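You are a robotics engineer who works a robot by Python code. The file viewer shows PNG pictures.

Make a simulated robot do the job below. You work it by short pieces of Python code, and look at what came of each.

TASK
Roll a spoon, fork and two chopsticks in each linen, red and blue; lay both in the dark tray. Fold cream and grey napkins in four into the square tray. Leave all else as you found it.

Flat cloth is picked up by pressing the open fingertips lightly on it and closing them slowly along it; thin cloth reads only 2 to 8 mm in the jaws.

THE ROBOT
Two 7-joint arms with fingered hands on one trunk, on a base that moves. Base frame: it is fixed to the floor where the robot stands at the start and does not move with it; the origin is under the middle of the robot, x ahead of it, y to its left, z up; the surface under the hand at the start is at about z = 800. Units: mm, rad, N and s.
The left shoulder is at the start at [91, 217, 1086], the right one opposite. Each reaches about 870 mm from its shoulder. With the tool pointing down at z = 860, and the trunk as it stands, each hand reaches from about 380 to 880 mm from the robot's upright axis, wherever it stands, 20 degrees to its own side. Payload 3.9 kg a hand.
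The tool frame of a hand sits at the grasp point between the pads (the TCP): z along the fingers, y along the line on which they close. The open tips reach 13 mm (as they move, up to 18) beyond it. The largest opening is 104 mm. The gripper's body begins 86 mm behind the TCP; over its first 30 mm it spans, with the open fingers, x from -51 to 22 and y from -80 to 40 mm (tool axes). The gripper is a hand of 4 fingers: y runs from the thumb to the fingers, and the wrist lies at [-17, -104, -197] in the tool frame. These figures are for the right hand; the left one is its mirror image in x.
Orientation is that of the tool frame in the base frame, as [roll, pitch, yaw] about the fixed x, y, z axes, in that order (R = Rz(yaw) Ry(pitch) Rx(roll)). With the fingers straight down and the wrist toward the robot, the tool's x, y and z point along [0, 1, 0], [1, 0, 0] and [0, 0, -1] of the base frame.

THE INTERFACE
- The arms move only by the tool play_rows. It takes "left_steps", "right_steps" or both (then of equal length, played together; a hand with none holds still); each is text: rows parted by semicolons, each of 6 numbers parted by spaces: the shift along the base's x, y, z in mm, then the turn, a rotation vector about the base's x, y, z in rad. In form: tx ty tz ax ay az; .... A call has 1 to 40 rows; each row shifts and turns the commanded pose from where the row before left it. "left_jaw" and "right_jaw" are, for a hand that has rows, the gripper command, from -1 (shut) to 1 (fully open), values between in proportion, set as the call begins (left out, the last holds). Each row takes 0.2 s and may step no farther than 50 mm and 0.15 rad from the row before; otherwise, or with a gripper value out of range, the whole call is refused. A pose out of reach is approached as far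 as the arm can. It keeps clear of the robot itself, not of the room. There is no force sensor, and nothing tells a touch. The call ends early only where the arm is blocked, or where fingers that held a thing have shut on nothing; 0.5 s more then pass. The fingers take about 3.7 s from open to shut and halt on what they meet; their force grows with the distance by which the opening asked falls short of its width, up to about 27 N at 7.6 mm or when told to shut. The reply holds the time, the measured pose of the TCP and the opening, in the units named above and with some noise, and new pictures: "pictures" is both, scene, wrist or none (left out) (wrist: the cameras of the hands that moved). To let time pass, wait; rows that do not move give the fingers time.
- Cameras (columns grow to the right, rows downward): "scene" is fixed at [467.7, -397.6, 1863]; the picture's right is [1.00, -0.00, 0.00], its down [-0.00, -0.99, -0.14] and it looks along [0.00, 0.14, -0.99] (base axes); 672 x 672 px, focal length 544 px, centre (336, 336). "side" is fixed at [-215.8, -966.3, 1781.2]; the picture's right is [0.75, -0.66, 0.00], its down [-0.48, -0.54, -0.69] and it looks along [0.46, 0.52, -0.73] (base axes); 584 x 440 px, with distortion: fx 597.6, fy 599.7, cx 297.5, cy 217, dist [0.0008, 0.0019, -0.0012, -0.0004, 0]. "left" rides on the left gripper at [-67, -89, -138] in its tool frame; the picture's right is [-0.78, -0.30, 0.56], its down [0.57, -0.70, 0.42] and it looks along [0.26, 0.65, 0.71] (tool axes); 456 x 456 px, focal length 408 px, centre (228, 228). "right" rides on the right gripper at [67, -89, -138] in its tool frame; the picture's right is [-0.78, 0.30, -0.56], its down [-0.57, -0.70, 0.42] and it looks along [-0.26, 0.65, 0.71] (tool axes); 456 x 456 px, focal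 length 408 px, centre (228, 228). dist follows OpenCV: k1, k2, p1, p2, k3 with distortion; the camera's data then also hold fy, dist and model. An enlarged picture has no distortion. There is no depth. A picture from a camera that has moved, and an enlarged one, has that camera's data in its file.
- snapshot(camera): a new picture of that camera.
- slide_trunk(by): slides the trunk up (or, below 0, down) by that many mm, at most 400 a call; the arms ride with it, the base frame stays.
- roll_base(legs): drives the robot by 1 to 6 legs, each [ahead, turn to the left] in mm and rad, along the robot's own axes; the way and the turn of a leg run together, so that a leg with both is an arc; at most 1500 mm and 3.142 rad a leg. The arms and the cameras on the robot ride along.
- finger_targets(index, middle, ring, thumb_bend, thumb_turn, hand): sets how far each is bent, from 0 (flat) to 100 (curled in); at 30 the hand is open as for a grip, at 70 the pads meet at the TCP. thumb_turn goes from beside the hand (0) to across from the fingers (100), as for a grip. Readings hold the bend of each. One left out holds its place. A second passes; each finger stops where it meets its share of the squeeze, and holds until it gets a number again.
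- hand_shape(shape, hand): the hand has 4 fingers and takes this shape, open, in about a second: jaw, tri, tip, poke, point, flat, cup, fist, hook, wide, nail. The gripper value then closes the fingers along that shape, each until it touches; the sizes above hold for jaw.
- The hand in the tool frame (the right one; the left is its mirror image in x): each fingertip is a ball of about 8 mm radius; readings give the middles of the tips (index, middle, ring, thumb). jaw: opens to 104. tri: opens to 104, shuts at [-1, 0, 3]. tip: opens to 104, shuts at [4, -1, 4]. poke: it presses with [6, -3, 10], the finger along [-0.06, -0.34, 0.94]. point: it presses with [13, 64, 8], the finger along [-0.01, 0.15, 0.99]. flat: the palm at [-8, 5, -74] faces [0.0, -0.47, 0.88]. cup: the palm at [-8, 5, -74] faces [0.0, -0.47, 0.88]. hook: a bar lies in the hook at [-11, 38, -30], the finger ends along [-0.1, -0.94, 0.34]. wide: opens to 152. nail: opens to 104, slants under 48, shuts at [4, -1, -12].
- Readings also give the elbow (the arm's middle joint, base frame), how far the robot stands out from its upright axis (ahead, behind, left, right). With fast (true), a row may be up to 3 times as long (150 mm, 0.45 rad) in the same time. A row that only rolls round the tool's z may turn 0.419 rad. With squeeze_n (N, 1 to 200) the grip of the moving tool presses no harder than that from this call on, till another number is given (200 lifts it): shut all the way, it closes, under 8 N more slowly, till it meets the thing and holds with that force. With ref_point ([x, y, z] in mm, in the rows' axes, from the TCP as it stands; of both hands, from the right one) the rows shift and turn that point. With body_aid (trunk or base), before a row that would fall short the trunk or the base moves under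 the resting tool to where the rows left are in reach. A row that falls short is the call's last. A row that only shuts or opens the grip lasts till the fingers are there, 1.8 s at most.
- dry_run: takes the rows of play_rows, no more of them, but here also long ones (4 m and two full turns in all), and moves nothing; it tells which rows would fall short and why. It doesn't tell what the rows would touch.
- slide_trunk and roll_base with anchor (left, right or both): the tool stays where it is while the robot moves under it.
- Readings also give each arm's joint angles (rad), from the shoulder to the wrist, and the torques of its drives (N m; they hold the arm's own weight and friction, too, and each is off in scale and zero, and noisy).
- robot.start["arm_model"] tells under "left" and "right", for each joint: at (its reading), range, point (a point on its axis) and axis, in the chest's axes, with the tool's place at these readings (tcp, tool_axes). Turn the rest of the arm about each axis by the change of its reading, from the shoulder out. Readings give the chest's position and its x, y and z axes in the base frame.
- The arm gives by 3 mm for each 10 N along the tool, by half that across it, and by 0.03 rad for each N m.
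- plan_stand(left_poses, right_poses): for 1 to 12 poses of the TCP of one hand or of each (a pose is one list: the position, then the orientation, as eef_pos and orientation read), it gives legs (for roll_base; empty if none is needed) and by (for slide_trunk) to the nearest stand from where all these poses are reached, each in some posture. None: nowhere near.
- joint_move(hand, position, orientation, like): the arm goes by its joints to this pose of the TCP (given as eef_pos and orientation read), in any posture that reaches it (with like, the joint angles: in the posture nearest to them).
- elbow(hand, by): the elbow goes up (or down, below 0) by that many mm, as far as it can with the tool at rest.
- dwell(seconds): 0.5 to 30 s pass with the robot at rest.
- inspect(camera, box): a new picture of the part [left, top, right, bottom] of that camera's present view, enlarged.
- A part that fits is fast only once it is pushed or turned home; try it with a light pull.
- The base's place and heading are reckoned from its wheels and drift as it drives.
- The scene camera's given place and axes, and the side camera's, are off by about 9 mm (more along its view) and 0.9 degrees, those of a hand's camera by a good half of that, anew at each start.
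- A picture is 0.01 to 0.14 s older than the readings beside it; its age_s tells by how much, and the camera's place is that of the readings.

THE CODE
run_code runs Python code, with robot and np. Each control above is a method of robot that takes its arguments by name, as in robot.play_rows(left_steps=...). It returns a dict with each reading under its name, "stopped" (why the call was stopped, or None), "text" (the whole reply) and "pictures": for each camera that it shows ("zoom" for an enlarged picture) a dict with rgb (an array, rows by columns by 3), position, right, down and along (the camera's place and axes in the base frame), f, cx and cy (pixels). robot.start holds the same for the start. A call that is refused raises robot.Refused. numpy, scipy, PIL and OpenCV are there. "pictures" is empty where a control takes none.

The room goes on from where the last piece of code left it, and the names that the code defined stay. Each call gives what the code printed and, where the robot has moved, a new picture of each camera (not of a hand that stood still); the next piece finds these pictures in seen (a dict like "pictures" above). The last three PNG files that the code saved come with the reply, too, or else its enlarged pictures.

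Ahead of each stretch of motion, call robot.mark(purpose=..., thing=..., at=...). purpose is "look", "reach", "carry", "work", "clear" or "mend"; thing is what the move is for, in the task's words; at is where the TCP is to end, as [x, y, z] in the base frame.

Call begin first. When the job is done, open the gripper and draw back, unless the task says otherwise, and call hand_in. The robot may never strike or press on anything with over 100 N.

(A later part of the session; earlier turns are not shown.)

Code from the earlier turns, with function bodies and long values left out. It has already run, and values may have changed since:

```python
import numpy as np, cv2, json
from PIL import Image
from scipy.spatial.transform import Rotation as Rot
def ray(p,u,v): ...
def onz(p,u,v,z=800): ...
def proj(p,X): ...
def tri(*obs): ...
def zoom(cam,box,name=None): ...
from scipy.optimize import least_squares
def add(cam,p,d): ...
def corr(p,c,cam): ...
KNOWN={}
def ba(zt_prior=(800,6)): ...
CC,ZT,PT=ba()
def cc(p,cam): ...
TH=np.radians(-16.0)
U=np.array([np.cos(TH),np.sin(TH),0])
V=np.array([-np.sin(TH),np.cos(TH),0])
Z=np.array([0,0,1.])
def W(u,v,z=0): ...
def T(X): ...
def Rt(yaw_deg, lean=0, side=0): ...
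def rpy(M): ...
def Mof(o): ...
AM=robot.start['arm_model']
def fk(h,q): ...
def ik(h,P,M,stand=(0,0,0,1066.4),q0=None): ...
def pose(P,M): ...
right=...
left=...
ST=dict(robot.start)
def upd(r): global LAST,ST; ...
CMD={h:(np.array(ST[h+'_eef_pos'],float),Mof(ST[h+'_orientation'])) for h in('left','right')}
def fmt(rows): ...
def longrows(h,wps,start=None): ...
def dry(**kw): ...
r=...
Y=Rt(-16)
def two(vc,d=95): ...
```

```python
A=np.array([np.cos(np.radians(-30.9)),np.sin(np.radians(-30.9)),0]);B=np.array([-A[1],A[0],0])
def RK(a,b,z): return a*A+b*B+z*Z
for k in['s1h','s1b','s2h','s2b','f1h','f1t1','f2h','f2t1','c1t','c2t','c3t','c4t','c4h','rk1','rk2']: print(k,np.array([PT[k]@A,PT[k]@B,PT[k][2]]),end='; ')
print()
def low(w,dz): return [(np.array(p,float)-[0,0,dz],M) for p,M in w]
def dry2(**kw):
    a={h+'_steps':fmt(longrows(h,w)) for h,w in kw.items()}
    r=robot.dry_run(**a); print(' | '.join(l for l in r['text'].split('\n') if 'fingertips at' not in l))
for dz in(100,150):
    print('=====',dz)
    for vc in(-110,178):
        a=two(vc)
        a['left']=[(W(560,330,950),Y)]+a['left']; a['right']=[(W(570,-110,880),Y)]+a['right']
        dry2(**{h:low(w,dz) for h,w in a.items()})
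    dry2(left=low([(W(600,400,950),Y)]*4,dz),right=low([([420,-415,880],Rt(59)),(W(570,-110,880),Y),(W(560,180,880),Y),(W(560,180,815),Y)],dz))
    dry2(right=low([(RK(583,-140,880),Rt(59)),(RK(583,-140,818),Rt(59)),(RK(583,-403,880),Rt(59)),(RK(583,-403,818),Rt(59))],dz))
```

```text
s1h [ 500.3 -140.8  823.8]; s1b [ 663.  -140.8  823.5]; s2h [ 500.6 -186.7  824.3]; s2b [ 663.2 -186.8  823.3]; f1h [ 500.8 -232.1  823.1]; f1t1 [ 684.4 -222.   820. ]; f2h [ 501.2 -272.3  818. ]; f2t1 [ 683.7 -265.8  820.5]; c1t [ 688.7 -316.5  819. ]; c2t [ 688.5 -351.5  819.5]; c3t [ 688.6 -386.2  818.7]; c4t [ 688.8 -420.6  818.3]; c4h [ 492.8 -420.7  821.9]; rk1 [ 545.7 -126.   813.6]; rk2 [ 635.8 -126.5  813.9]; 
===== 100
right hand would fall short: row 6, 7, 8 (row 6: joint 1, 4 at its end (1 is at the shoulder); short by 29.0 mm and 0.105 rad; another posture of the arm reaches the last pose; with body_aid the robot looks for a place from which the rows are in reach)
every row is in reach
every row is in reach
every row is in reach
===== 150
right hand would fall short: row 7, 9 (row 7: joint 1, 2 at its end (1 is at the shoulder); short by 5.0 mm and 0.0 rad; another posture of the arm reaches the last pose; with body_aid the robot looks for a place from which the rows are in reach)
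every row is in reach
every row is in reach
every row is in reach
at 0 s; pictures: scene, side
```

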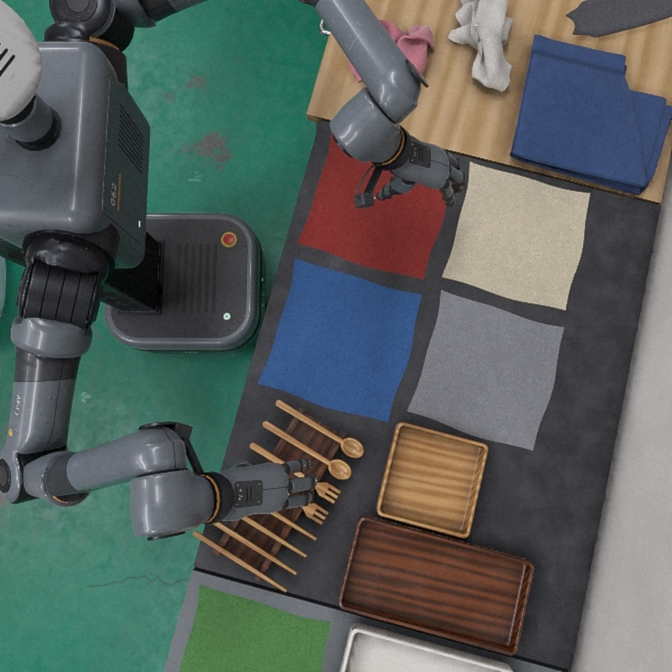

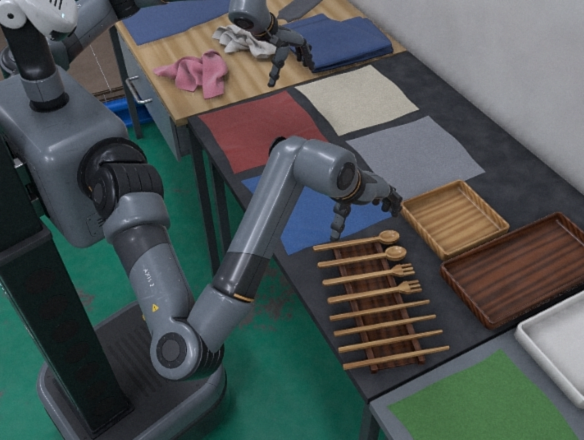

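```python
from scipy.spatial.transform import Slerp
def plan(paths,smooth=0.4,hold=0):
    # paths: {hand:[(P,M,speed),...]} equal lengths -> {hand:(rows,poses)}
    hs=list(paths); n=len(paths[hs[0]]); ts=[0.]
    for i in range(n):
        d=0.05
        for h in hs:
            P0,M0=(CMD[h] if i==0 else paths[h][i-1][:2]); P1,M1,sp=paths[h][i]
            if sp<0: d=max(d,-sp); sp=235
            d=max(d,np.linalg.norm(np.array(P1)-P0)/sp,Rot.from_matrix(M1@M0.T).magnitude()/0.7)
        ts.append(ts[-1]+d)
    N=int(np.ceil((ts[-1]+smooth)/0.2-1e-6)); ts=np.array(ts)*(N*0.2-smooth)/ts[-1]; out={}
    for h in hs:
        Ps=np.array([CMD[h][0]]+[np.array(w[0],float) for w in paths[h]]); sl=Slerp(ts,Rot.from_matrix([CMD[h][1]]+[w[1] for w in paths[h]]))
        poses=[]
        for k in range(1,N+1):
            tt=np.clip(k*0.2-np.linspace(0,smooth,9),0,ts[-1])
            poses.append((np.array([np.interp(tt,ts,Ps[:,j]).mean() for j in range(3)]),sl(tt).mean().as_matrix()))
        poses+= [poses[-1]]*hold
        out[h]=poses
    return out
def play(poses,jaw={},pictures=None,check=True,quiet=False,**kw):
    a={h+'_steps':fmt(longrows(h,p)) for h,p in poses.items()}
    if check:
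        t=robot.dry_run(**a)['text']
        if 'every row is in reach' not in t: print('NOT RUN:',t); raise RuntimeError('reach')
    for h,w in jaw.items(): a[h+'_jaw']=float(np.clip(w/52-1,-1,1))
    if pictures: a['pictures']=pictures
    r=upd(robot.play_rows(**a,**kw))
    for h,p in poses.items(): CMD[h]=(np.array(p[-1][0]),p[-1][1])
    if not quiet: rep(*poses)
    if r['stopped']: print('STOPPED',r['stopped']); print(r['text']); raise RuntimeError('stopped')
    return r
def rep(*hs):
    for h in hs:
        P=np.array(ST[h+'_eef_pos']); M=Mof(ST[h+'_orientation'])
        print('t=%.1f'%ST['clock'],h,'uvz',T(P),'err',T(P-CMD[h][0]),'rot',np.degrees(T(Rot.from_matrix(M@CMD[h][1].T).as_rotvec())),'w',ST[h+'_grip_width'],'bend',ST[h+'_bend'])
        print('    tips',ST[h+'_fingertips'],'q',np.round(ST[h+'_joint angles'],2).tolist(),'tau',ST[h+'_joint torques'])
def go(jaw={},pictures=None,smooth=0.4,hold=0,left=None,right=None,quiet=False,**kw):
    paths={h:p for h,p in(('left',left),('right',right)) if p is not None}
    return play(plan(paths,smooth,hold),jaw,pictures,quiet=quiet,**kw)
def mark(purpose,thing,at): robot.mark(purpose=purpose,thing=thing,at=[float(x) for x in at])
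def resync():
    for h in('left','right'): CMD[h]=(np.array(ST[h+'_eef_pos'],float),Mof(ST[h+'_orientation']))
YR=Rt(59.1)
mark('reach','spoon',RK(583,-140.8,862))
r=upd(robot.slide_trunk(by=150,anchor='both')); print(r['text'])
resync()
r=go(right=[(RK(583,-140.8,900),YR,200),(RK(583,-140.8,862),YR,120)],left=[(W(600,390,960),Rt(-10),200),(W(600,400,950),Rt(-10),200)],jaw={'right':32,'left':46},pictures='wrist')
```

```text
clock: 2.8
left_eef_pos: [603.0, -31.5, 969.8]
left_orientation: [3.14, 0.005, 1.56]
left_grip_width: 103.6
left_shape: jaw
left_bend: [30.0, 30.0, 30.0, 30.0, 98.0]
left_fingertips: [[-12.4, 58.7, 3.2], [10.6, 59.9, 3.3], [34.8, 59.4, -0.7], [0.4, -60.2, 1.1]]
left_joint angles: [1.391, 0.658, -1.26, 1.508, -2.224, 1.262, -1.927]
left_joint torques: [18.99, 4.56, 10.51, 0.97, 0.0, -0.34, -0.01]
left_elbow: [368.1, 302.0, 1215.1]
right_eef_pos: [364.8, -483.4, 987.5]
right_orientation: [-3.138, -0.007, 1.572]
right_grip_width: 103.6
right_shape: jaw
right_bend: [30.0, 30.0, 30.0, 30.0, 98.0]
right_fingertips: [[12.2, 58.8, 3.5], [-11.1, 59.0, 3.7], [-34.7, 60.2, 0.0], [0.6, -59.8, 0.9]]
right_joint angles: [-0.634, 0.827, 0.709, 2.363, 1.121, -1.299, 0.077]
right_joint torques: [1.42, 8.52, 7.21, 3.34, -0.71, 0.58, 0.14]
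right_elbow: [-66.1, -437.9, 1070.0]
trunk travel left (down, up): [-669.0, 271.0]
robot x, y, heading: [1.6, 3.4, -0.002]
stands out: [680.0, 240.0, 370.0, 540.0]
chest position: [0.2, -0.1, 1216.1]
chest axes: [[1.0, 0.0, -0.0001], [0.0, 1.0, 0.0001], [0.0001, -0.0001, 1.0]]
t=5.4 left uvz [600.7 400.6 950.4] err [0.7 0.6 0.4] rot [-0.1 -0.2 -0. ] w 45.2 bend [52.0, 52.0, 52.0, 52.0, 100.0]
    tips [[-9.8, 30.9, 3.6], [11.1, 31.3, 3.3], [32.6, 31.4, -0.4], [-0.2, -30.7, 2.5]] q [1.16, 1.1, -1.2, 1.31, -1.8, 0.81, -2.78] tau [18.84, 6.33, 10.14, 0.48, 0.51, -0.71, 0.13]
t=5.4 right uvz [ 527.7 -285.5  863.2] err [0.5 0.5 1.2] rot [ 0.1 -0.  -0.1] w 32.0 bend [58.0, 58.0, 58.0, 59.0, 100.0]
    tips [[8.5, 23.4, 4.0], [-10.5, 23.5, 4.4], [-32.4, 23.5, 1.0], [0.3, -25.3, 2.6]] q [-0.24, 0.98, 0.23, 1.9, 1.55, -1.32, -0.98] tau [5.7, 10.47, 8.2, 4.27, -0.21, 0.33, 0.13]
at 5 s; pictures: scene, right, left, side
```

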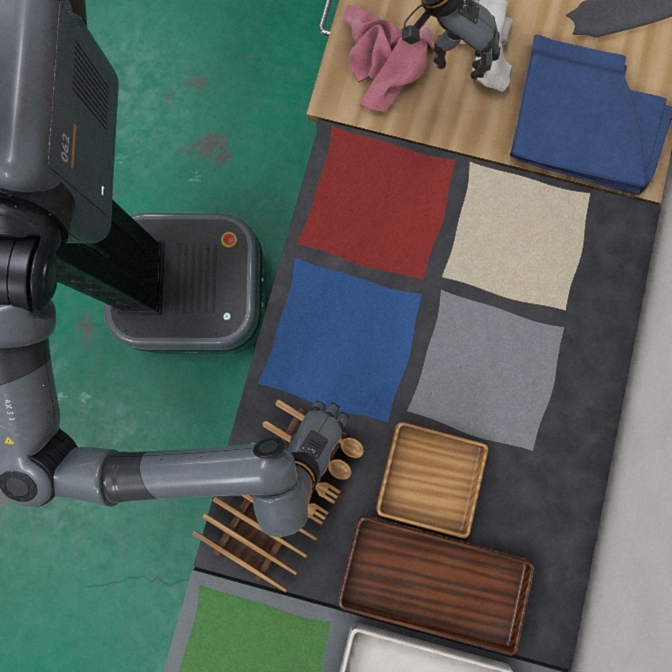

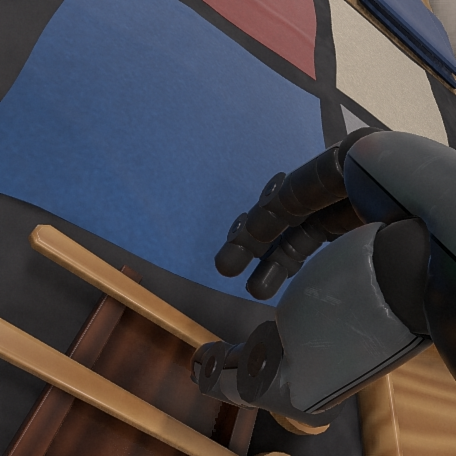

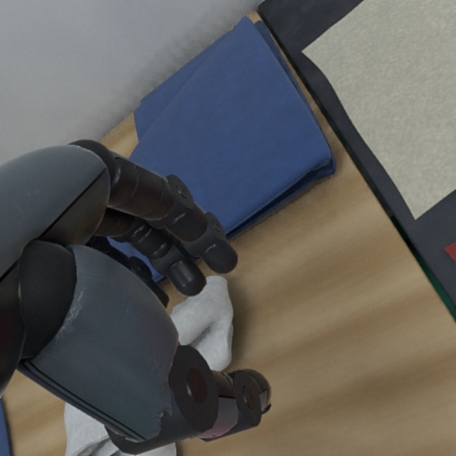

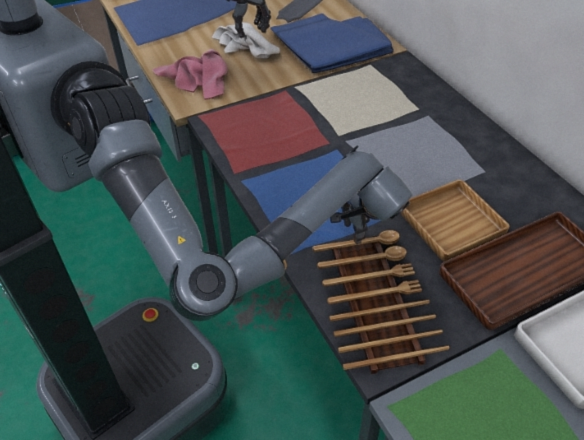

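```python
def tips(h):
    return np.array(ST[h+'_eef_pos'])+np.array(ST[h+'_fingertips'])@Mof(ST[h+'_orientation']).T
def overlay(p,cam,pts=[],balls=[],lines=[],name='a.png',scale=2,raw=False):
    q=p if raw else cc(p,cam); im=cv2.resize(np.ascontiguousarray(p['rgb']),None,fx=scale,fy=scale,interpolation=cv2.INTER_CUBIC)
    f=lambda X: tuple(int(round(x)) for x in proj(q,X)*scale)
    for X in pts: cv2.drawMarker(im,f(X),(0,255,0),cv2.MARKER_CROSS,10,1)
    for X in balls:
        d=np.linalg.norm(np.array(X)-q['position']); cv2.circle(im,f(X),int(8*q['f']/d*scale),(255,255,0),1)
    for X,X2 in lines: cv2.line(im,f(X),f(X2),(0,255,255),1)
    Image.fromarray(im).save(name)
R1=seen['right'];L1=seen['left']
overlay(R1,'right',pts=list(PT.values()),balls=tips('right'),lines=[(PT['s1h'],PT['s1b']),(PT['s2h'],PT['s2b'])],name='a.png')
overlay(L1,'left',pts=list(PT.values()),balls=tips('left'),name='b.png')
z=zoom('side',[290,170,440,283]); overlay(z,'side',balls=tips('right'),name='c.png',scale=1.5)
```

```text
at 5 s; pictures: a.png, b.png, c.png
```

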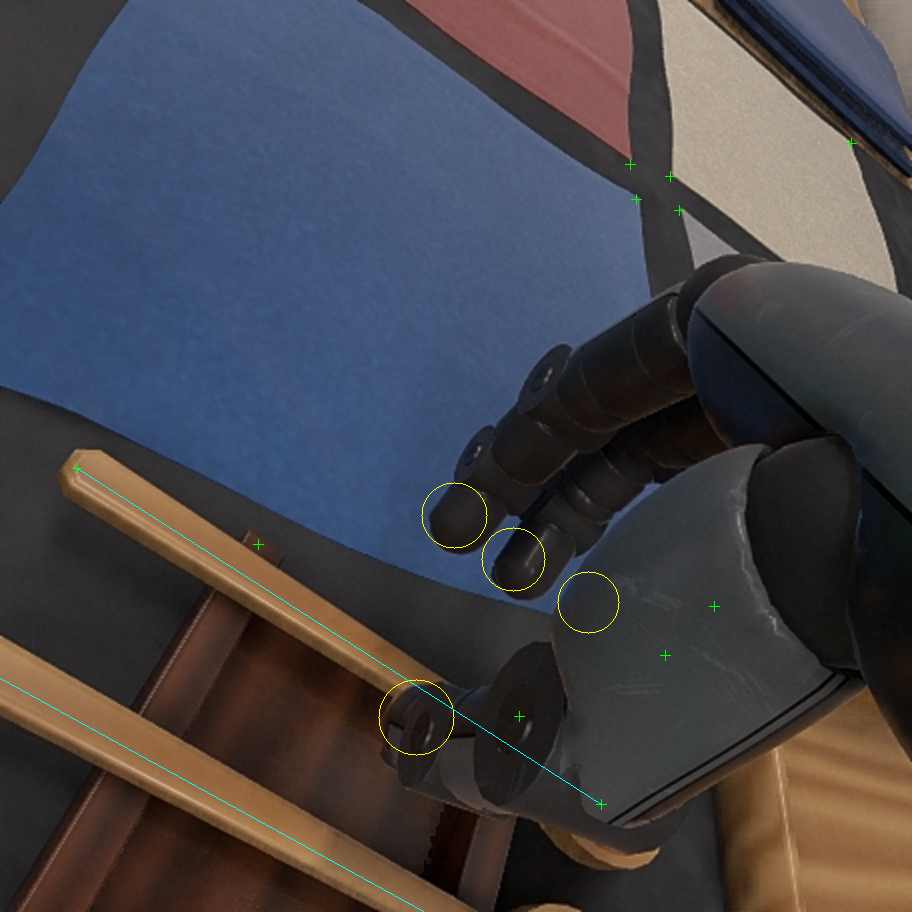

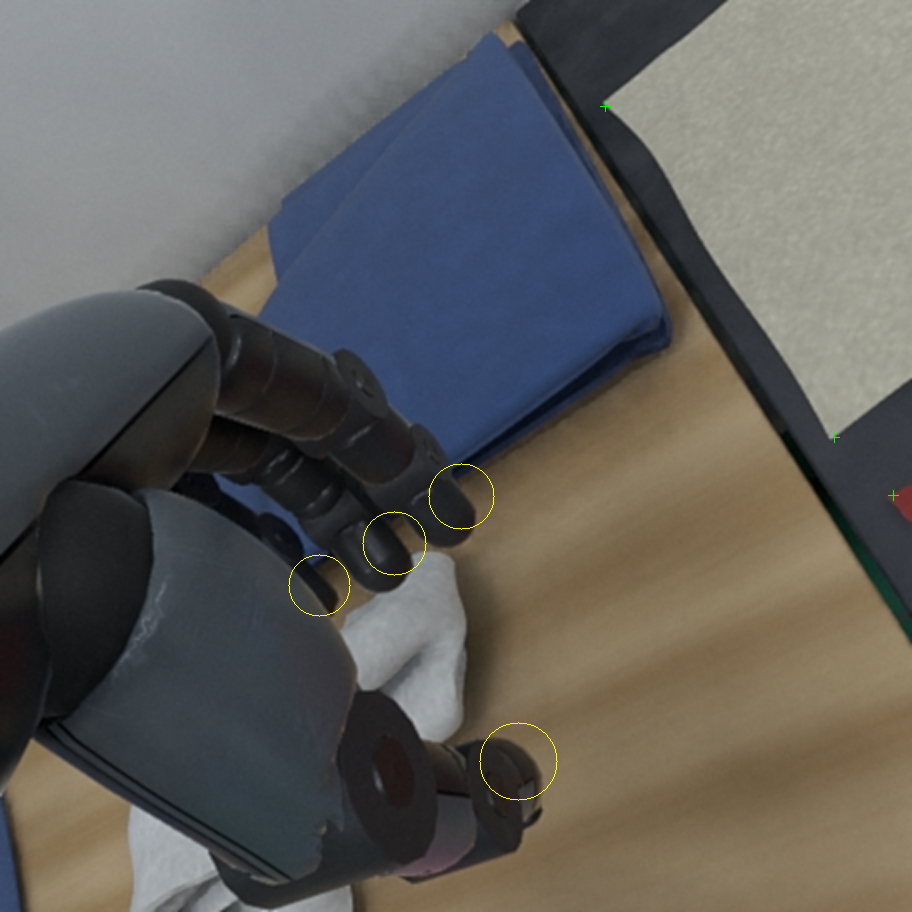

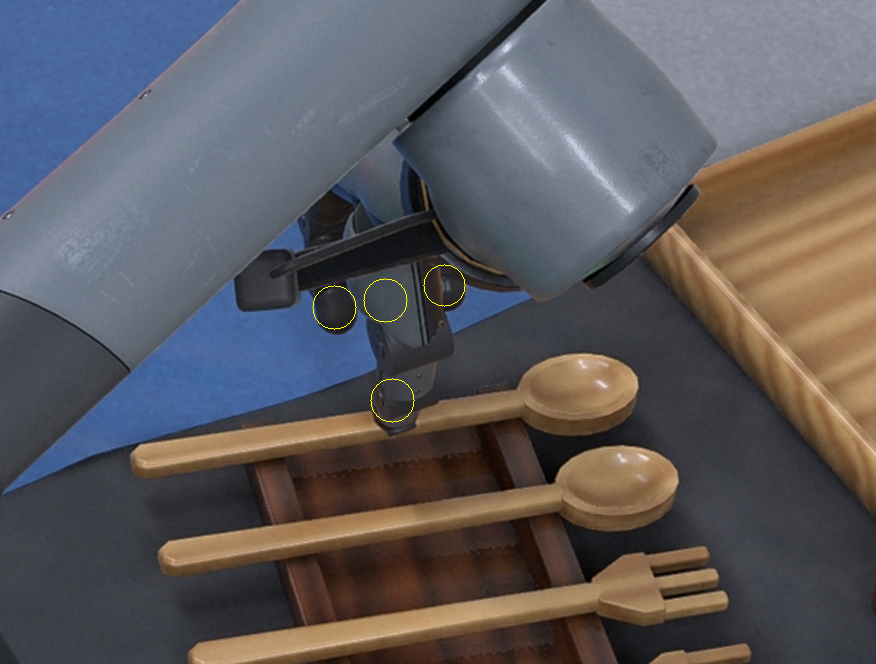

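```python
tr=tips('right');tl=tips('left')
KNOWN.update({'k_ri':(tr[0],1.0),'k_rm':(tr[1],1.0),'k_rr':(tr[2],1.0),'k_li':(tl[0],1.0),'k_lm':(tl[1],1.0)})
add('right',R1,{'T_rfr':(631/2,160/2),'T_bfl':(639/2,197/2),'T_cnr':(671/2,173/2),'T_gnl':(681/2,208/2),'s1h':(84/2,468/2),'rk1':(266/2,543/2),'k_ri':(460/2,522/2),'k_rm':(523/2,566/2)})
add('left',L1,{'T_cfl':(603/2,103/2),'T_cnl':(832/2,438/2),'T_rfl':(892/2,497/2),'k_li':(445/2,515/2),'k_lm':(381/2,560/2)})
add('side',z,{'k_ri':(335/1.5,312/1.5),'k_rr':(443/1.5,286/1.5)})
CC,ZT,PT=ba()
for k in['s1h','s1b','s2h','s2b','f1h','f1t1','f2h','f2t1','c1t','c2t','c3t','c4t','c4h','rk1','rk2']: print(k,np.array([PT[k]@A,PT[k]@B,PT[k][2]]),end='; ')
print()
for k,v in PT.items():
    if k[0]=='T': print(k,T(v),end='; ')
```

```text
zt 800.0 +- 1.5 rms 0.48
scene [-0.4 -2.   9.1] [-0.4 -0.   0.3]
side [-2.7  1.2  7.4] [0.2 0.3 1. ]
left [ 2.6 -7.2  1.7] [-0.6 -0.4  0.5]
right [-1.3  0.4 -1.9] [ 0.   0.2 -0.1]
s1h [ 500.5 -139.7  824.6]; s1b [ 662.4 -140.3  824. ]; s2h [ 500.5 -185.5  825. ]; s2b [ 662.5 -186.   823.6]; f1h [ 500.6 -230.2  823.3]; f1t1 [ 683.4 -221.2  820.1]; f2h [ 500.9 -270.3  818. ]; f2t1 [ 682.6 -264.8  820.5]; c1t [ 687.4 -315.4  819.3]; c2t [ 687.1 -350.3  819.8]; c3t [ 687.1 -384.7  819. ]; c4t [ 687.2 -419.   818.5]; c4h [ 492.  -418.4  822.2]; rk1 [ 545.7 -125.1  815.1]; rk2 [ 635.4 -125.9  814.5]; 
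T_bfl [657.2  18.  800. ]; T_bfr [ 659.  -241.2  799.9]; T_bnl [396.2  20.1 800. ]; T_bnr [ 397.3 -238.5  800. ]; T_cfl [934.2 311.8 800. ]; T_cfr [937.9  62.5 800. ]; T_cnl [683.9 309.6 799.9]; T_cnr [686.9  62.8 800. ]; T_gfl [942.6  28.5 800. ]; T_gfr [ 936.4 -220.4  799.9]; T_gnl [692.1  35.8 799.9]; T_gnr [ 689.4 -212.2  800. ]; T_rfl [653.  304.3 800. ]; T_rfr [653.3  46.8 800. ]; T_rnl [392.1 308.4 800. ]; T_rnr [392.2  50.9 800. ];
at 5 s; pictures: none, as the robot has not moved
```

```python
mark('reach','spoon',RK(583,-139.5,823))
r=go(right=[(RK(583,-139.5,840),YR,100),(RK(583,-139.5,823),YR,50)])
r=play({'right':[CMD['right']]*5},jaw={'right':0},squeeze_n=10,pictures='wrist')
z=zoom('side',[290,170,440,283],'c.png')
```

```text
t=6.7 right uvz [ 528.4 -284.9  823.8] err [ 0.9 -0.2  0.8] rot [-0.   0.  -0.1] w 32.0 bend [58.0, 58.0, 58.0, 59.0, 100.0]
    tips [[8.5, 23.4, 4.0], [-10.5, 23.5, 4.4], [-32.4, 23.5, 1.0], [0.3, -25.3, 2.6]] q [-0.23, 0.94, 0.15, 1.83, 1.51, -1.27, -1.04] tau [6.4, 10.12, 7.91, 4.68, -0.16, 0.32, 0.12]
t=9.1 right uvz [ 528.4 -284.7  824.3] err [0.9 0.  1.3] rot [-0.1 -0.1 -0.1] w 5.6 bend [68.0, 70.0, 71.0, 68.0, 100.0]
    tips [[8.4, 11.2, 3.7], [-11.3, 9.3, 3.5], [-29.9, 5.8, 0.4], [0.1, -12.2, 3.4]] q [-0.23, 0.94, 0.15, 1.83, 1.51, -1.27, -1.04] tau [6.0, 10.31, 7.09, 4.12, -0.15, 0.17, 0.13]
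at 9 s; pictures: scene, right, side, c.png
```

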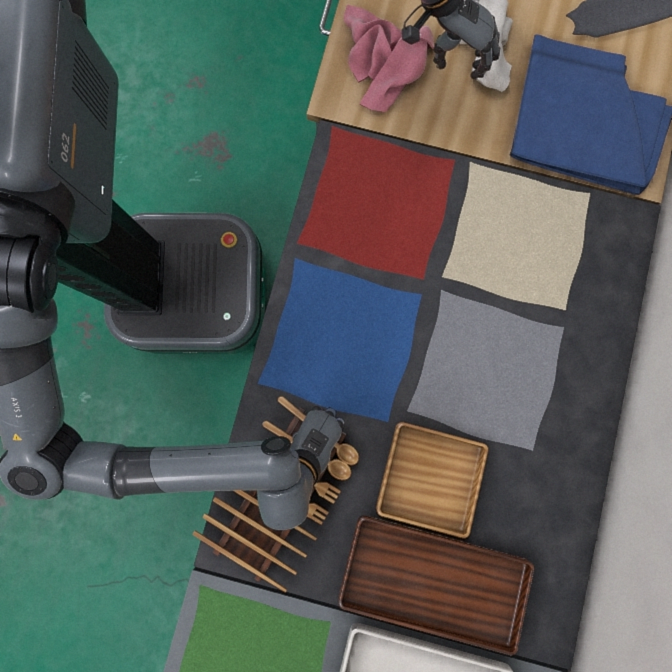

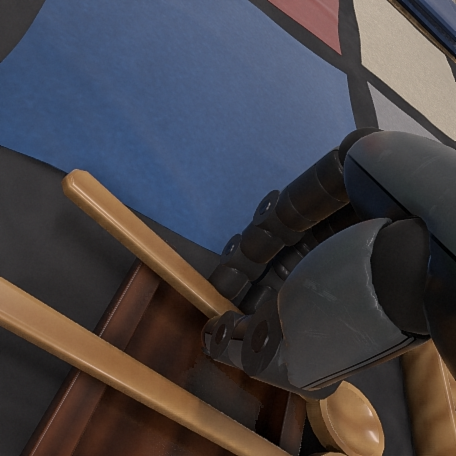

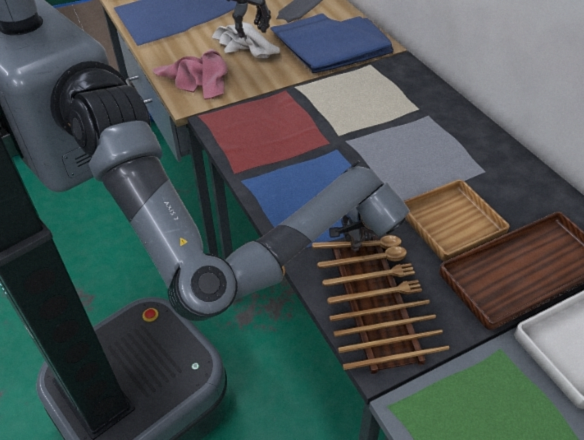

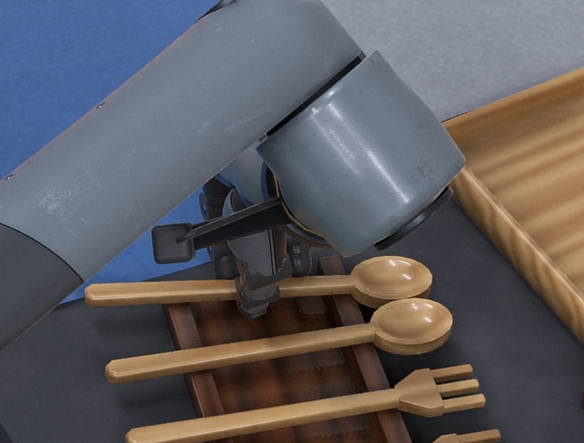

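```python
def tool(h,X): return (np.array(X)-np.array(ST[h+'_eef_pos']))@Mof(ST[h+'_orientation'])
R2=cc(seen['right'],'right'); zs=cc(z,'side'); zsc=cc(zoom('scene',[260,385,372,497],'a.png'),'scene')
h1,e=tri((R2,78,180),(zs,94,291)); print(h1,e,tool('right',h1))
b1,e=tri((R2,352,417),(zs,393,275)); print(b1,e,tool('right',b1))
print(onz(zs,94,291,824),onz(zs,393,275,826),onz(R2,78,180,824))
```

```text
[ 363.2 -368.7  822.2] [0.2, 0.2] [82.9  9.3  1.9]
[ 492.4 -469.9  819.5] [0.0, 0.0] [-80.  -11.    4.9]
[ 362.1 -370.1  824. ] [ 487.6 -473.2  826. ] [ 362.8 -369.6  824. ]
at 9 s; pictures: a.png
```

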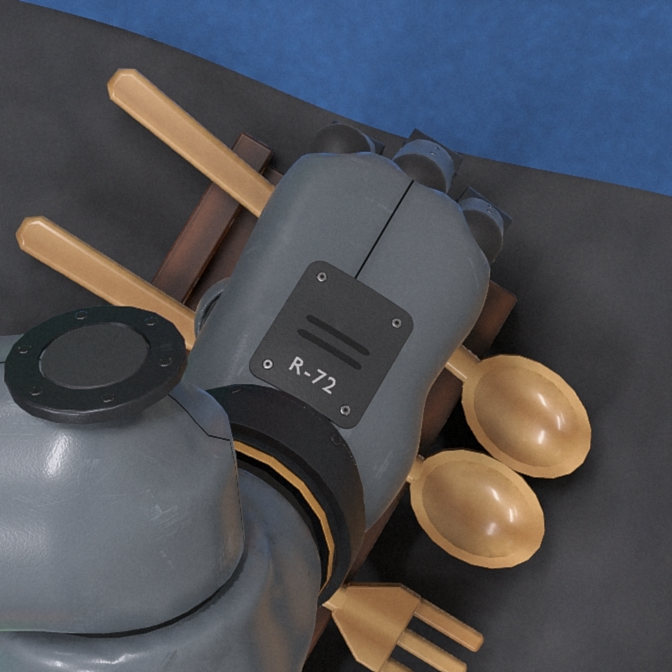

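```python
YP=Rt(-8.3)
tgt=W(563,186,819)
mark('carry','spoon',tgt)
P0=CMD['right'][0]
r=go(right=[(P0+[0,0,35],YR,90),(P0+W(5,60,60),Rt(52),220),(W(563,170,868),YP,230),(W(563,186,845),YP,130),(tgt,YP,60)],pictures='wrist')
z=zoom('side',[190,50,370,186],'c.png')
```

```text
t=13.2 right uvz [562.9 186.4 820.3] err [-0.1  0.4  1.3] rot [-0.3  0.1  0.1] w 4.8 bend [68.0, 69.0, 72.0, 68.0, 100.0]
    tips [[8.4, 11.2, 3.7], [-11.3, 9.3, 3.5], [-30.5, 4.0, -0.5], [0.1, -12.2, 3.4]] q [0.6, 0.2, -0.94, 1.45, -0.01, -1.39, 1.23] tau [12.72, -1.32, 4.39, 5.78, -0.82, -0.03, 0.23]
at 13 s; pictures: scene, right, side, c.png
```

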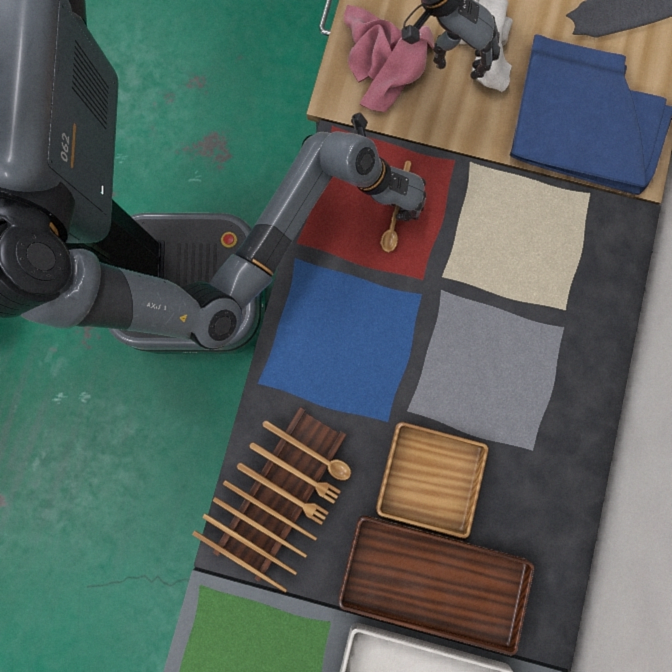

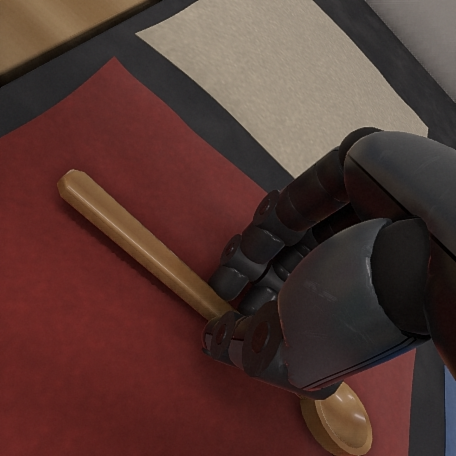

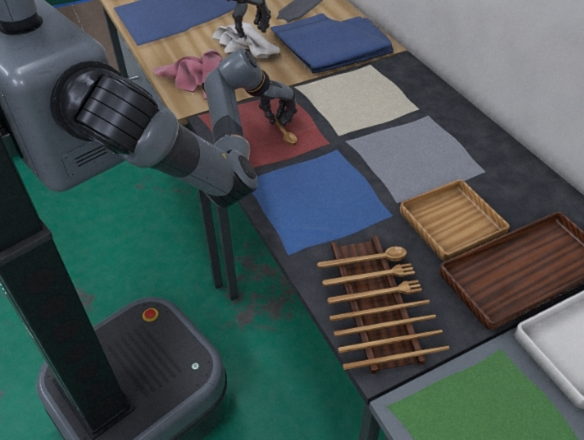

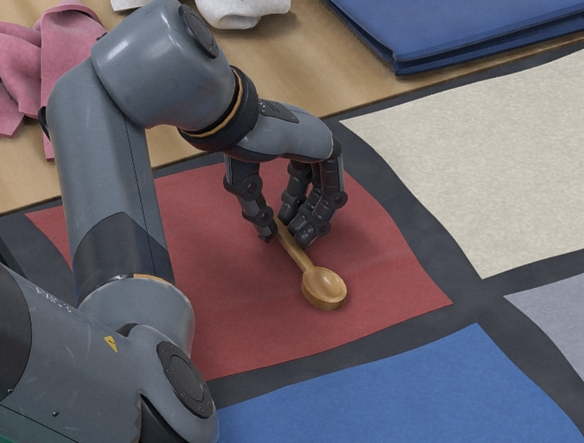

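```python
R3=cc(seen['right'],'right'); zs=cc(z,'side'); zsc=cc(zoom('scene',[330,140,470,280],'a.png'),'scene')
print(T(onz(R3,115,56)),T(PT['T_rfl']),T(onz(R3,135,33)),T(PT['T_cnl']))
for k,uv in(('T_rfl',(115,56)),('T_cnl',(135,33))):
    o,d=ray(R3,*uv); s=((PT[k]-o)[:2]@d[:2])/(d[:2]@d[:2]); print(k,o+s*d-PT[k])
print(T(onz(R3,73,181,820)),T(onz(zs,324,283,822)),ST['right_elbow'])
```

```text
[653.3 311.2 800. ] [653.  304.3 800. ] [682.  317.2 800. ] [683.9 309.6 799.9]
T_rfl [-0.4  6.3  2. ]
T_cnl [-0.4  7.8  0.5]
[557.6 269.3 820. ] [561.4  89.6 822. ] [258.0, -237.0, 989.1]
at 13 s; pictures: a.png
```

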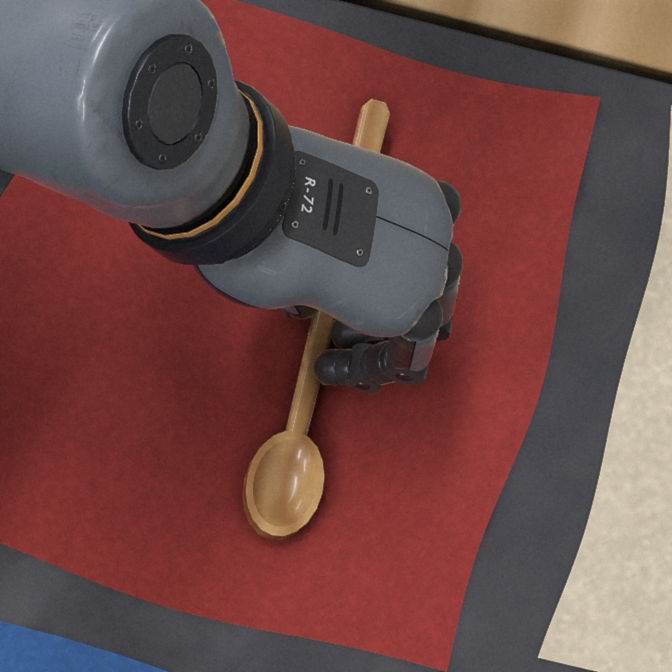

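```python
mark('clear','spoon',W(563,186,850))
r=go(right=[(W(563,188,817),YP,-0.4)],jaw={'right':26},hold=1)
tgt=RK(588,-333,865)
mark('reach','chopsticks',tgt)
r=go(right=[(W(563,188,850),YP,120),(W(560,150,875),Rt(-4),230),(RK(588,-290,880),Rt(55),235),(tgt,YR,150)],jaw={'right':60})
r=upd(robot.hand_shape(shape='tri',hand='right')); rep('right')
z=zoom('scene',[330,140,470,280],'a.png')
```

```text
t=15.4 right uvz [563.1 188.  817.2] err [ 0.1 -0.   0.2] rot [-0.   0.2  0. ] w 24.8 bend [60.0, 60.0, 60.0, 61.0, 100.0]
    tips [[8.6, 21.1, 3.9], [-10.2, 20.5, 3.7], [-30.8, 21.7, -0.1], [-0.5, -22.0, 3.0]] q [0.64, 0.23, -0.99, 1.45, 0.04, -1.38, 1.28] tau [15.09, -2.31, 5.6, 5.8, -1.34, 0.11, 0.08]
t=19.5 right uvz [ 482.6 -473.2  865.8] err [ 0.  -0.2  0.8] rot [ 0.3 -0.1 -0.1] w 60.0 bend [47.0, 47.0, 47.0, 47.0, 100.0]
    tips [[9.2, 36.3, 3.7], [-11.4, 36.7, 3.8], [-32.6, 37.9, -0.3], [-0.1, -39.1, 3.0]] q [-0.55, 1.33, 0.35, 1.48, 2.08, -1.3, -1.52] tau [3.93, 13.13, 8.34, 0.68, 0.0, -0.06, 0.16]
t=20.4 right uvz [ 482.6 -472.7  865.9] err [-0.   0.3  0.9] rot [ 0.2 -0.1 -0.1] w 103.6 bend [30.0, 30.0, 94.0, 30.0, 98.0]
    tips [[12.1, 58.6, 2.3], [-11.4, 60.5, 3.7], [-29.9, -7.4, -51.5], [-0.5, -59.4, 0.4]] q [-0.55, 1.33, 0.35, 1.48, 2.08, -1.3, -1.52] tau [3.23, 13.01, 8.65, 0.44, 0.05, -0.09, 0.16]
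at 20 s; pictures: scene, right, side, a.png
```

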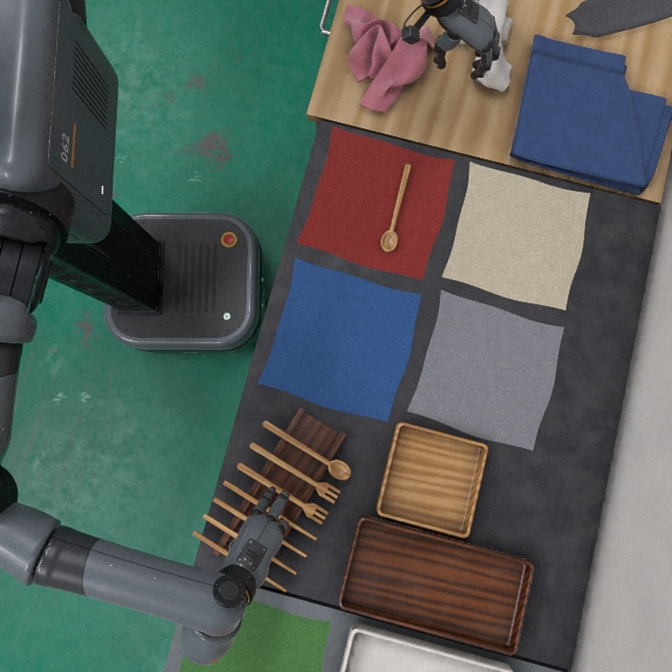

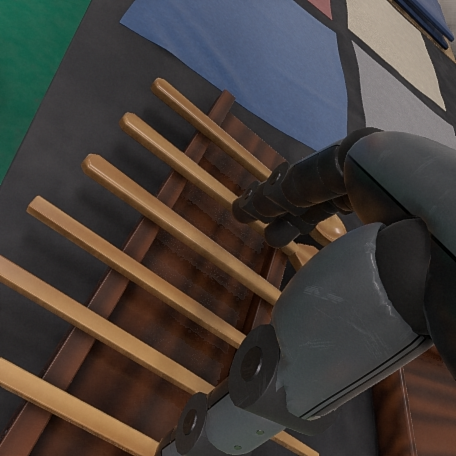

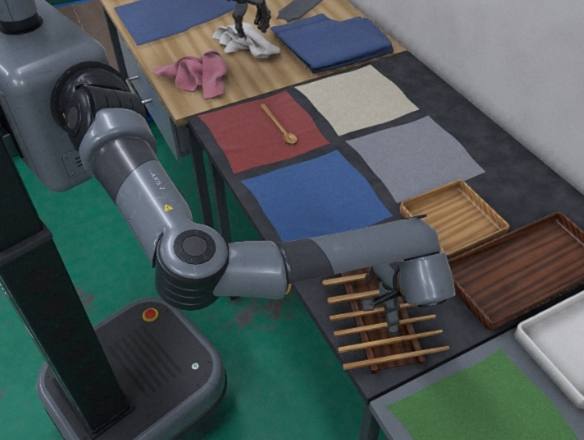

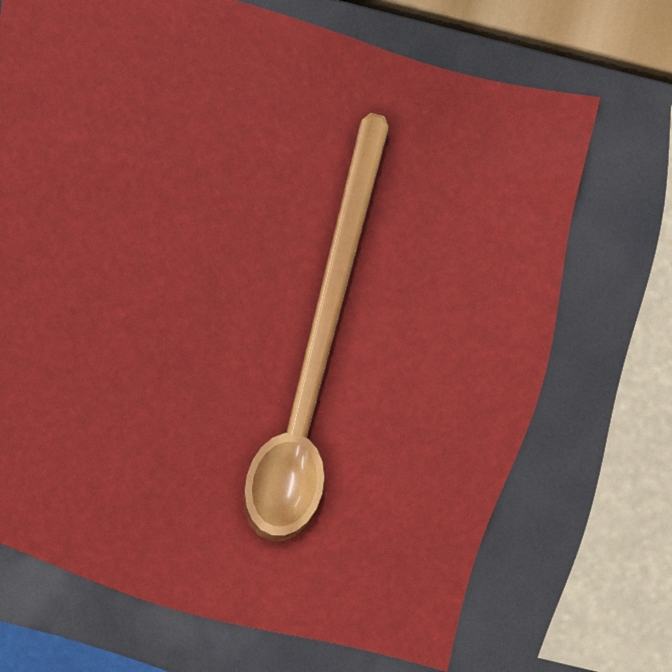

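```python
zsc=cc(z,'scene'); print('spoon on red',T(onz(zsc,374,120,810)),T(onz(zsc,285,484,813)))
R4=seen['right']
def AB(X): return np.array([X@A,X@B,X[2]])
ln=[(RK(492,b,822.5),RK(688,b,820)) for b in(-315.4,-350.3,-384.7,-419)]+[(RK(500,b,824),RK(688,b,824)) for b in(-185.7,-230.2,-274)]
overlay(R4,'right',pts=list(PT.values()),balls=tips('right'),lines=ln,name='a.png')
z=zoom('side',[290,230,470,366],'c.png')
```

```text
spoon on red [563.1 265.3 810. ] [567.9 100.6 813. ]
at 20 s; pictures: a.png, c.png
```

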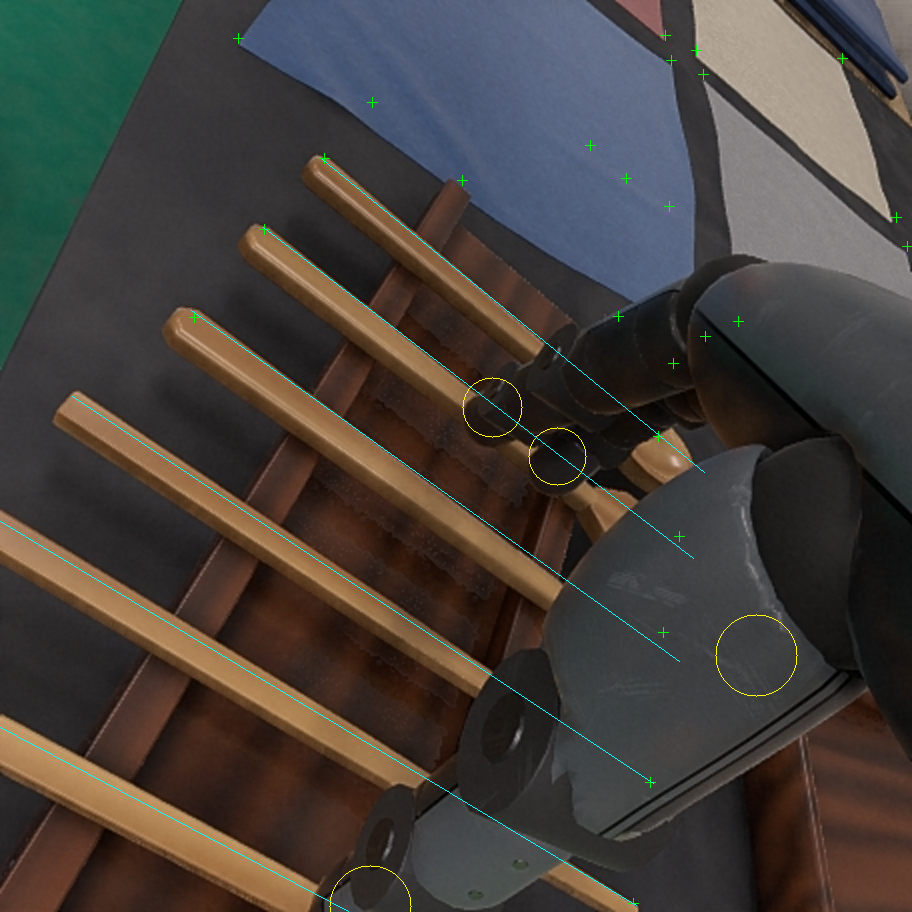

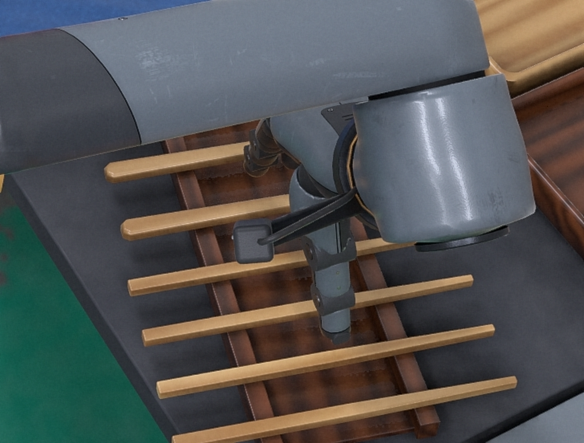

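```python
tgt=RK(581,-331,821)
mark('reach','chopsticks',tgt)
r=go(right=[(RK(581,-331,843),YR,-1.7),(tgt,YR,45)],jaw={'right':52},pictures='wrist')
Image.fromarray(cv2.resize(r['pictures']['right']['rgb'],None,fx=2,fy=2)).save('a.png')
r=play({'right':[CMD['right']]*7},jaw={'right':0},squeeze_n=10,pictures='wrist')
z=zoom('side',[290,230,470,366],'c.png')
```

```text
t=24.6 right uvz [ 476.  -469.5  821.3] err [-0.3 -0.2  0.3] rot [ 0.2  0.1 -0. ] w 51.6 bend [50.0, 50.0, 95.0, 50.0, 100.0]
    tips [[10.2, 32.5, 4.5], [-11.8, 34.7, 3.8], [-30.0, -6.9, -53.8], [0.5, -35.1, 2.7]] q [-0.47, 1.26, 0.25, 1.44, 2.02, -1.26, -1.57] tau [3.2, 13.33, 8.44, 1.22, 0.04, -0.06, 0.04]
t=31.0 right uvz [ 476.1 -469.6  821.5] err [-0.3 -0.3  0.5] rot [ 0.2 -0.1 -0. ] w 10.4 bend [67.0, 67.0, 100.0, 64.0, 100.0]
    tips [[7.6, 12.2, 4.3], [-10.7, 11.3, 3.8], [-29.8, -4.9, -63.6], [-0.3, -15.1, 3.3]] q [-0.48, 1.26, 0.25, 1.44, 2.02, -1.26, -1.57] tau [3.62, 13.77, 8.25, 0.8, 0.08, -0.18, 0.13]
at 31 s; pictures: scene, right, side, a.png, c.png
```

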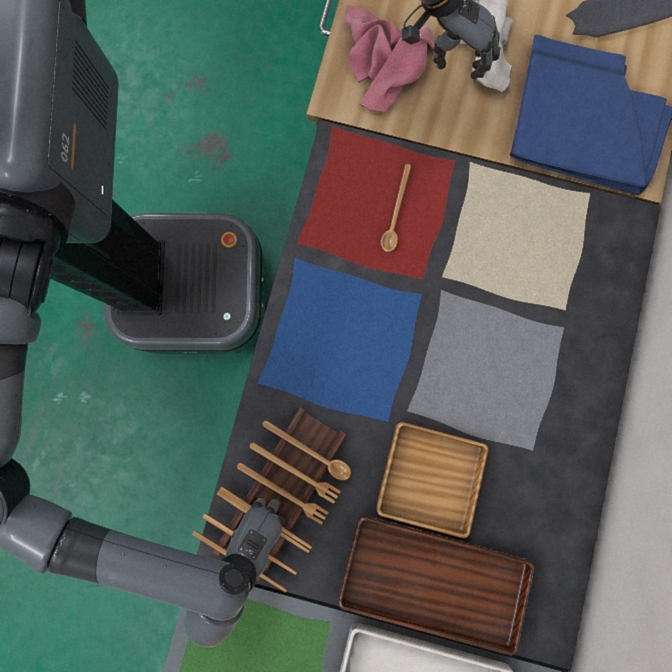

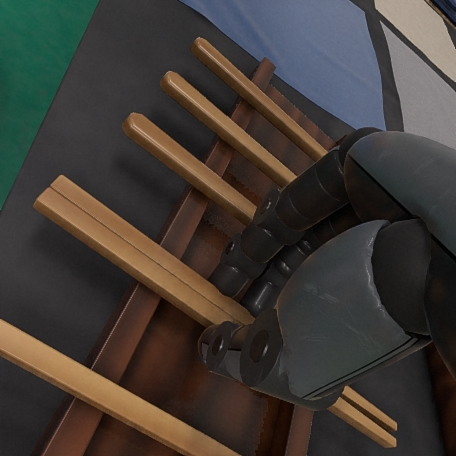

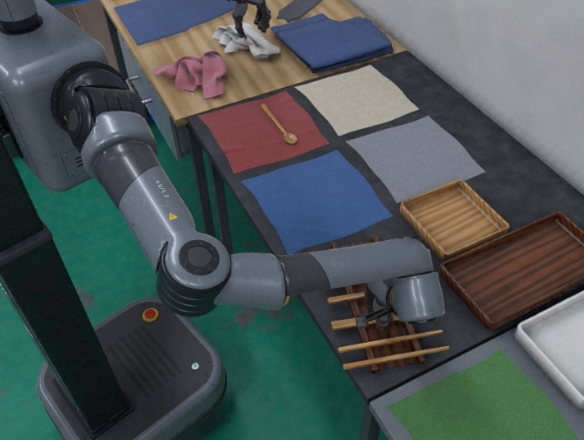

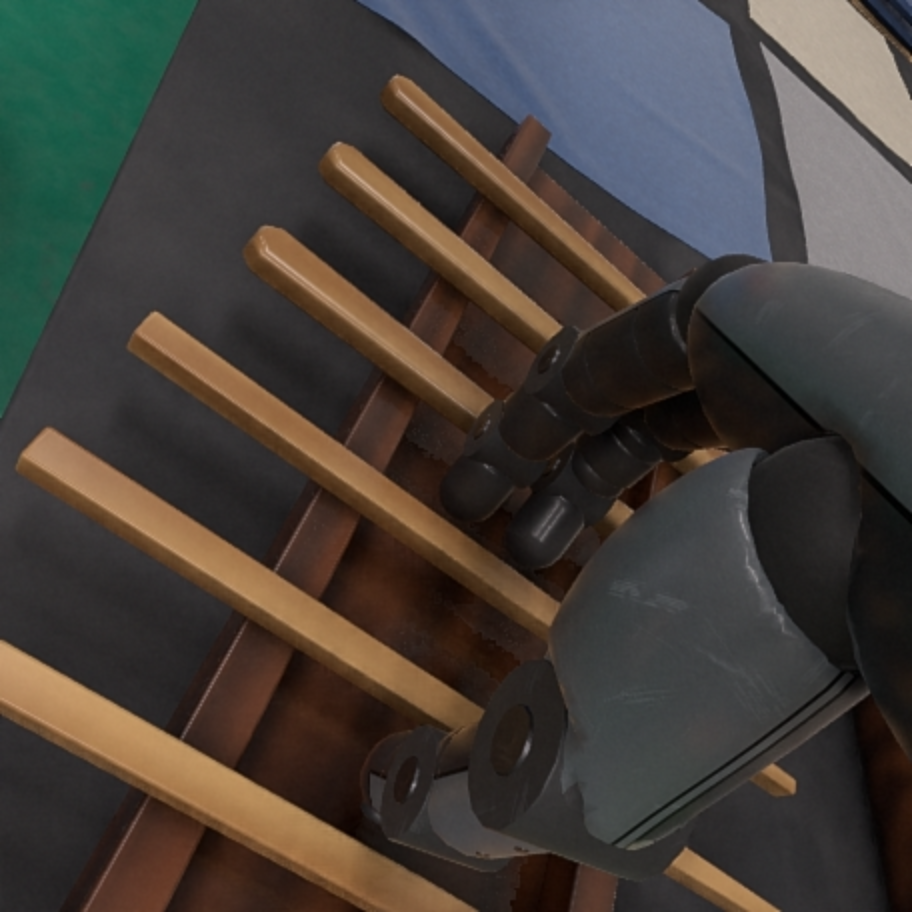

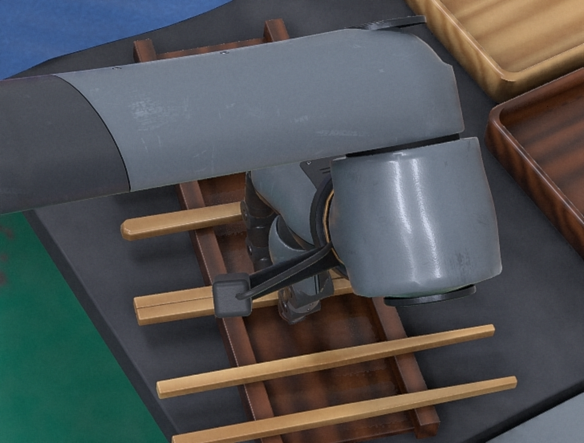

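```python
R5=cc(seen['right'],'right')
a=tool('right',onz(R5,51,189,822.5));b=tool('right',onz(R5,393,432,820));print(a,b)
dy=np.degrees(np.arctan2(a[1]-b[1],a[0]-b[0]));print(dy)
YP=Rt(-16+dy+0.5)
tgt=W(542,197,824)
mark('carry','chopsticks',tgt)
P0=CMD['right'][0]
r=go(right=[(P0+[0,0,35],YR,90),(P0+W(5,70,60),Rt(55),220),(W(542,175,870),YP,235),(W(542,197,848),YP,130),(tgt,YP,60)],pictures='wrist')
z=zoom('scene',[330,140,470,280],'a.png')
z=zoom('side',[220,70,340,160],'c.png')
```

```text
[87.6 -2.7 -1. ] [-105.2   -7.5    1.5]
1.4196361003477544
t=37.0 right uvz [542.3 197.1 823.8] err [ 0.3  0.1 -0.2] rot [-0.3  0.   0.1] w 11.2 bend [67.0, 67.0, 100.0, 64.0, 100.0]
    tips [[7.6, 12.2, 4.3], [-10.7, 11.3, 3.8], [-29.8, -4.9, -63.6], [-0.3, -15.1, 3.3]] q [0.66, 0.2, -1.04, 1.47, 0.03, -1.49, 1.41] tau [14.36, -1.63, 5.7, 6.0, -1.38, 0.12, 0.07]
at 38 s; pictures: scene, right, side, a.png, c.png
```

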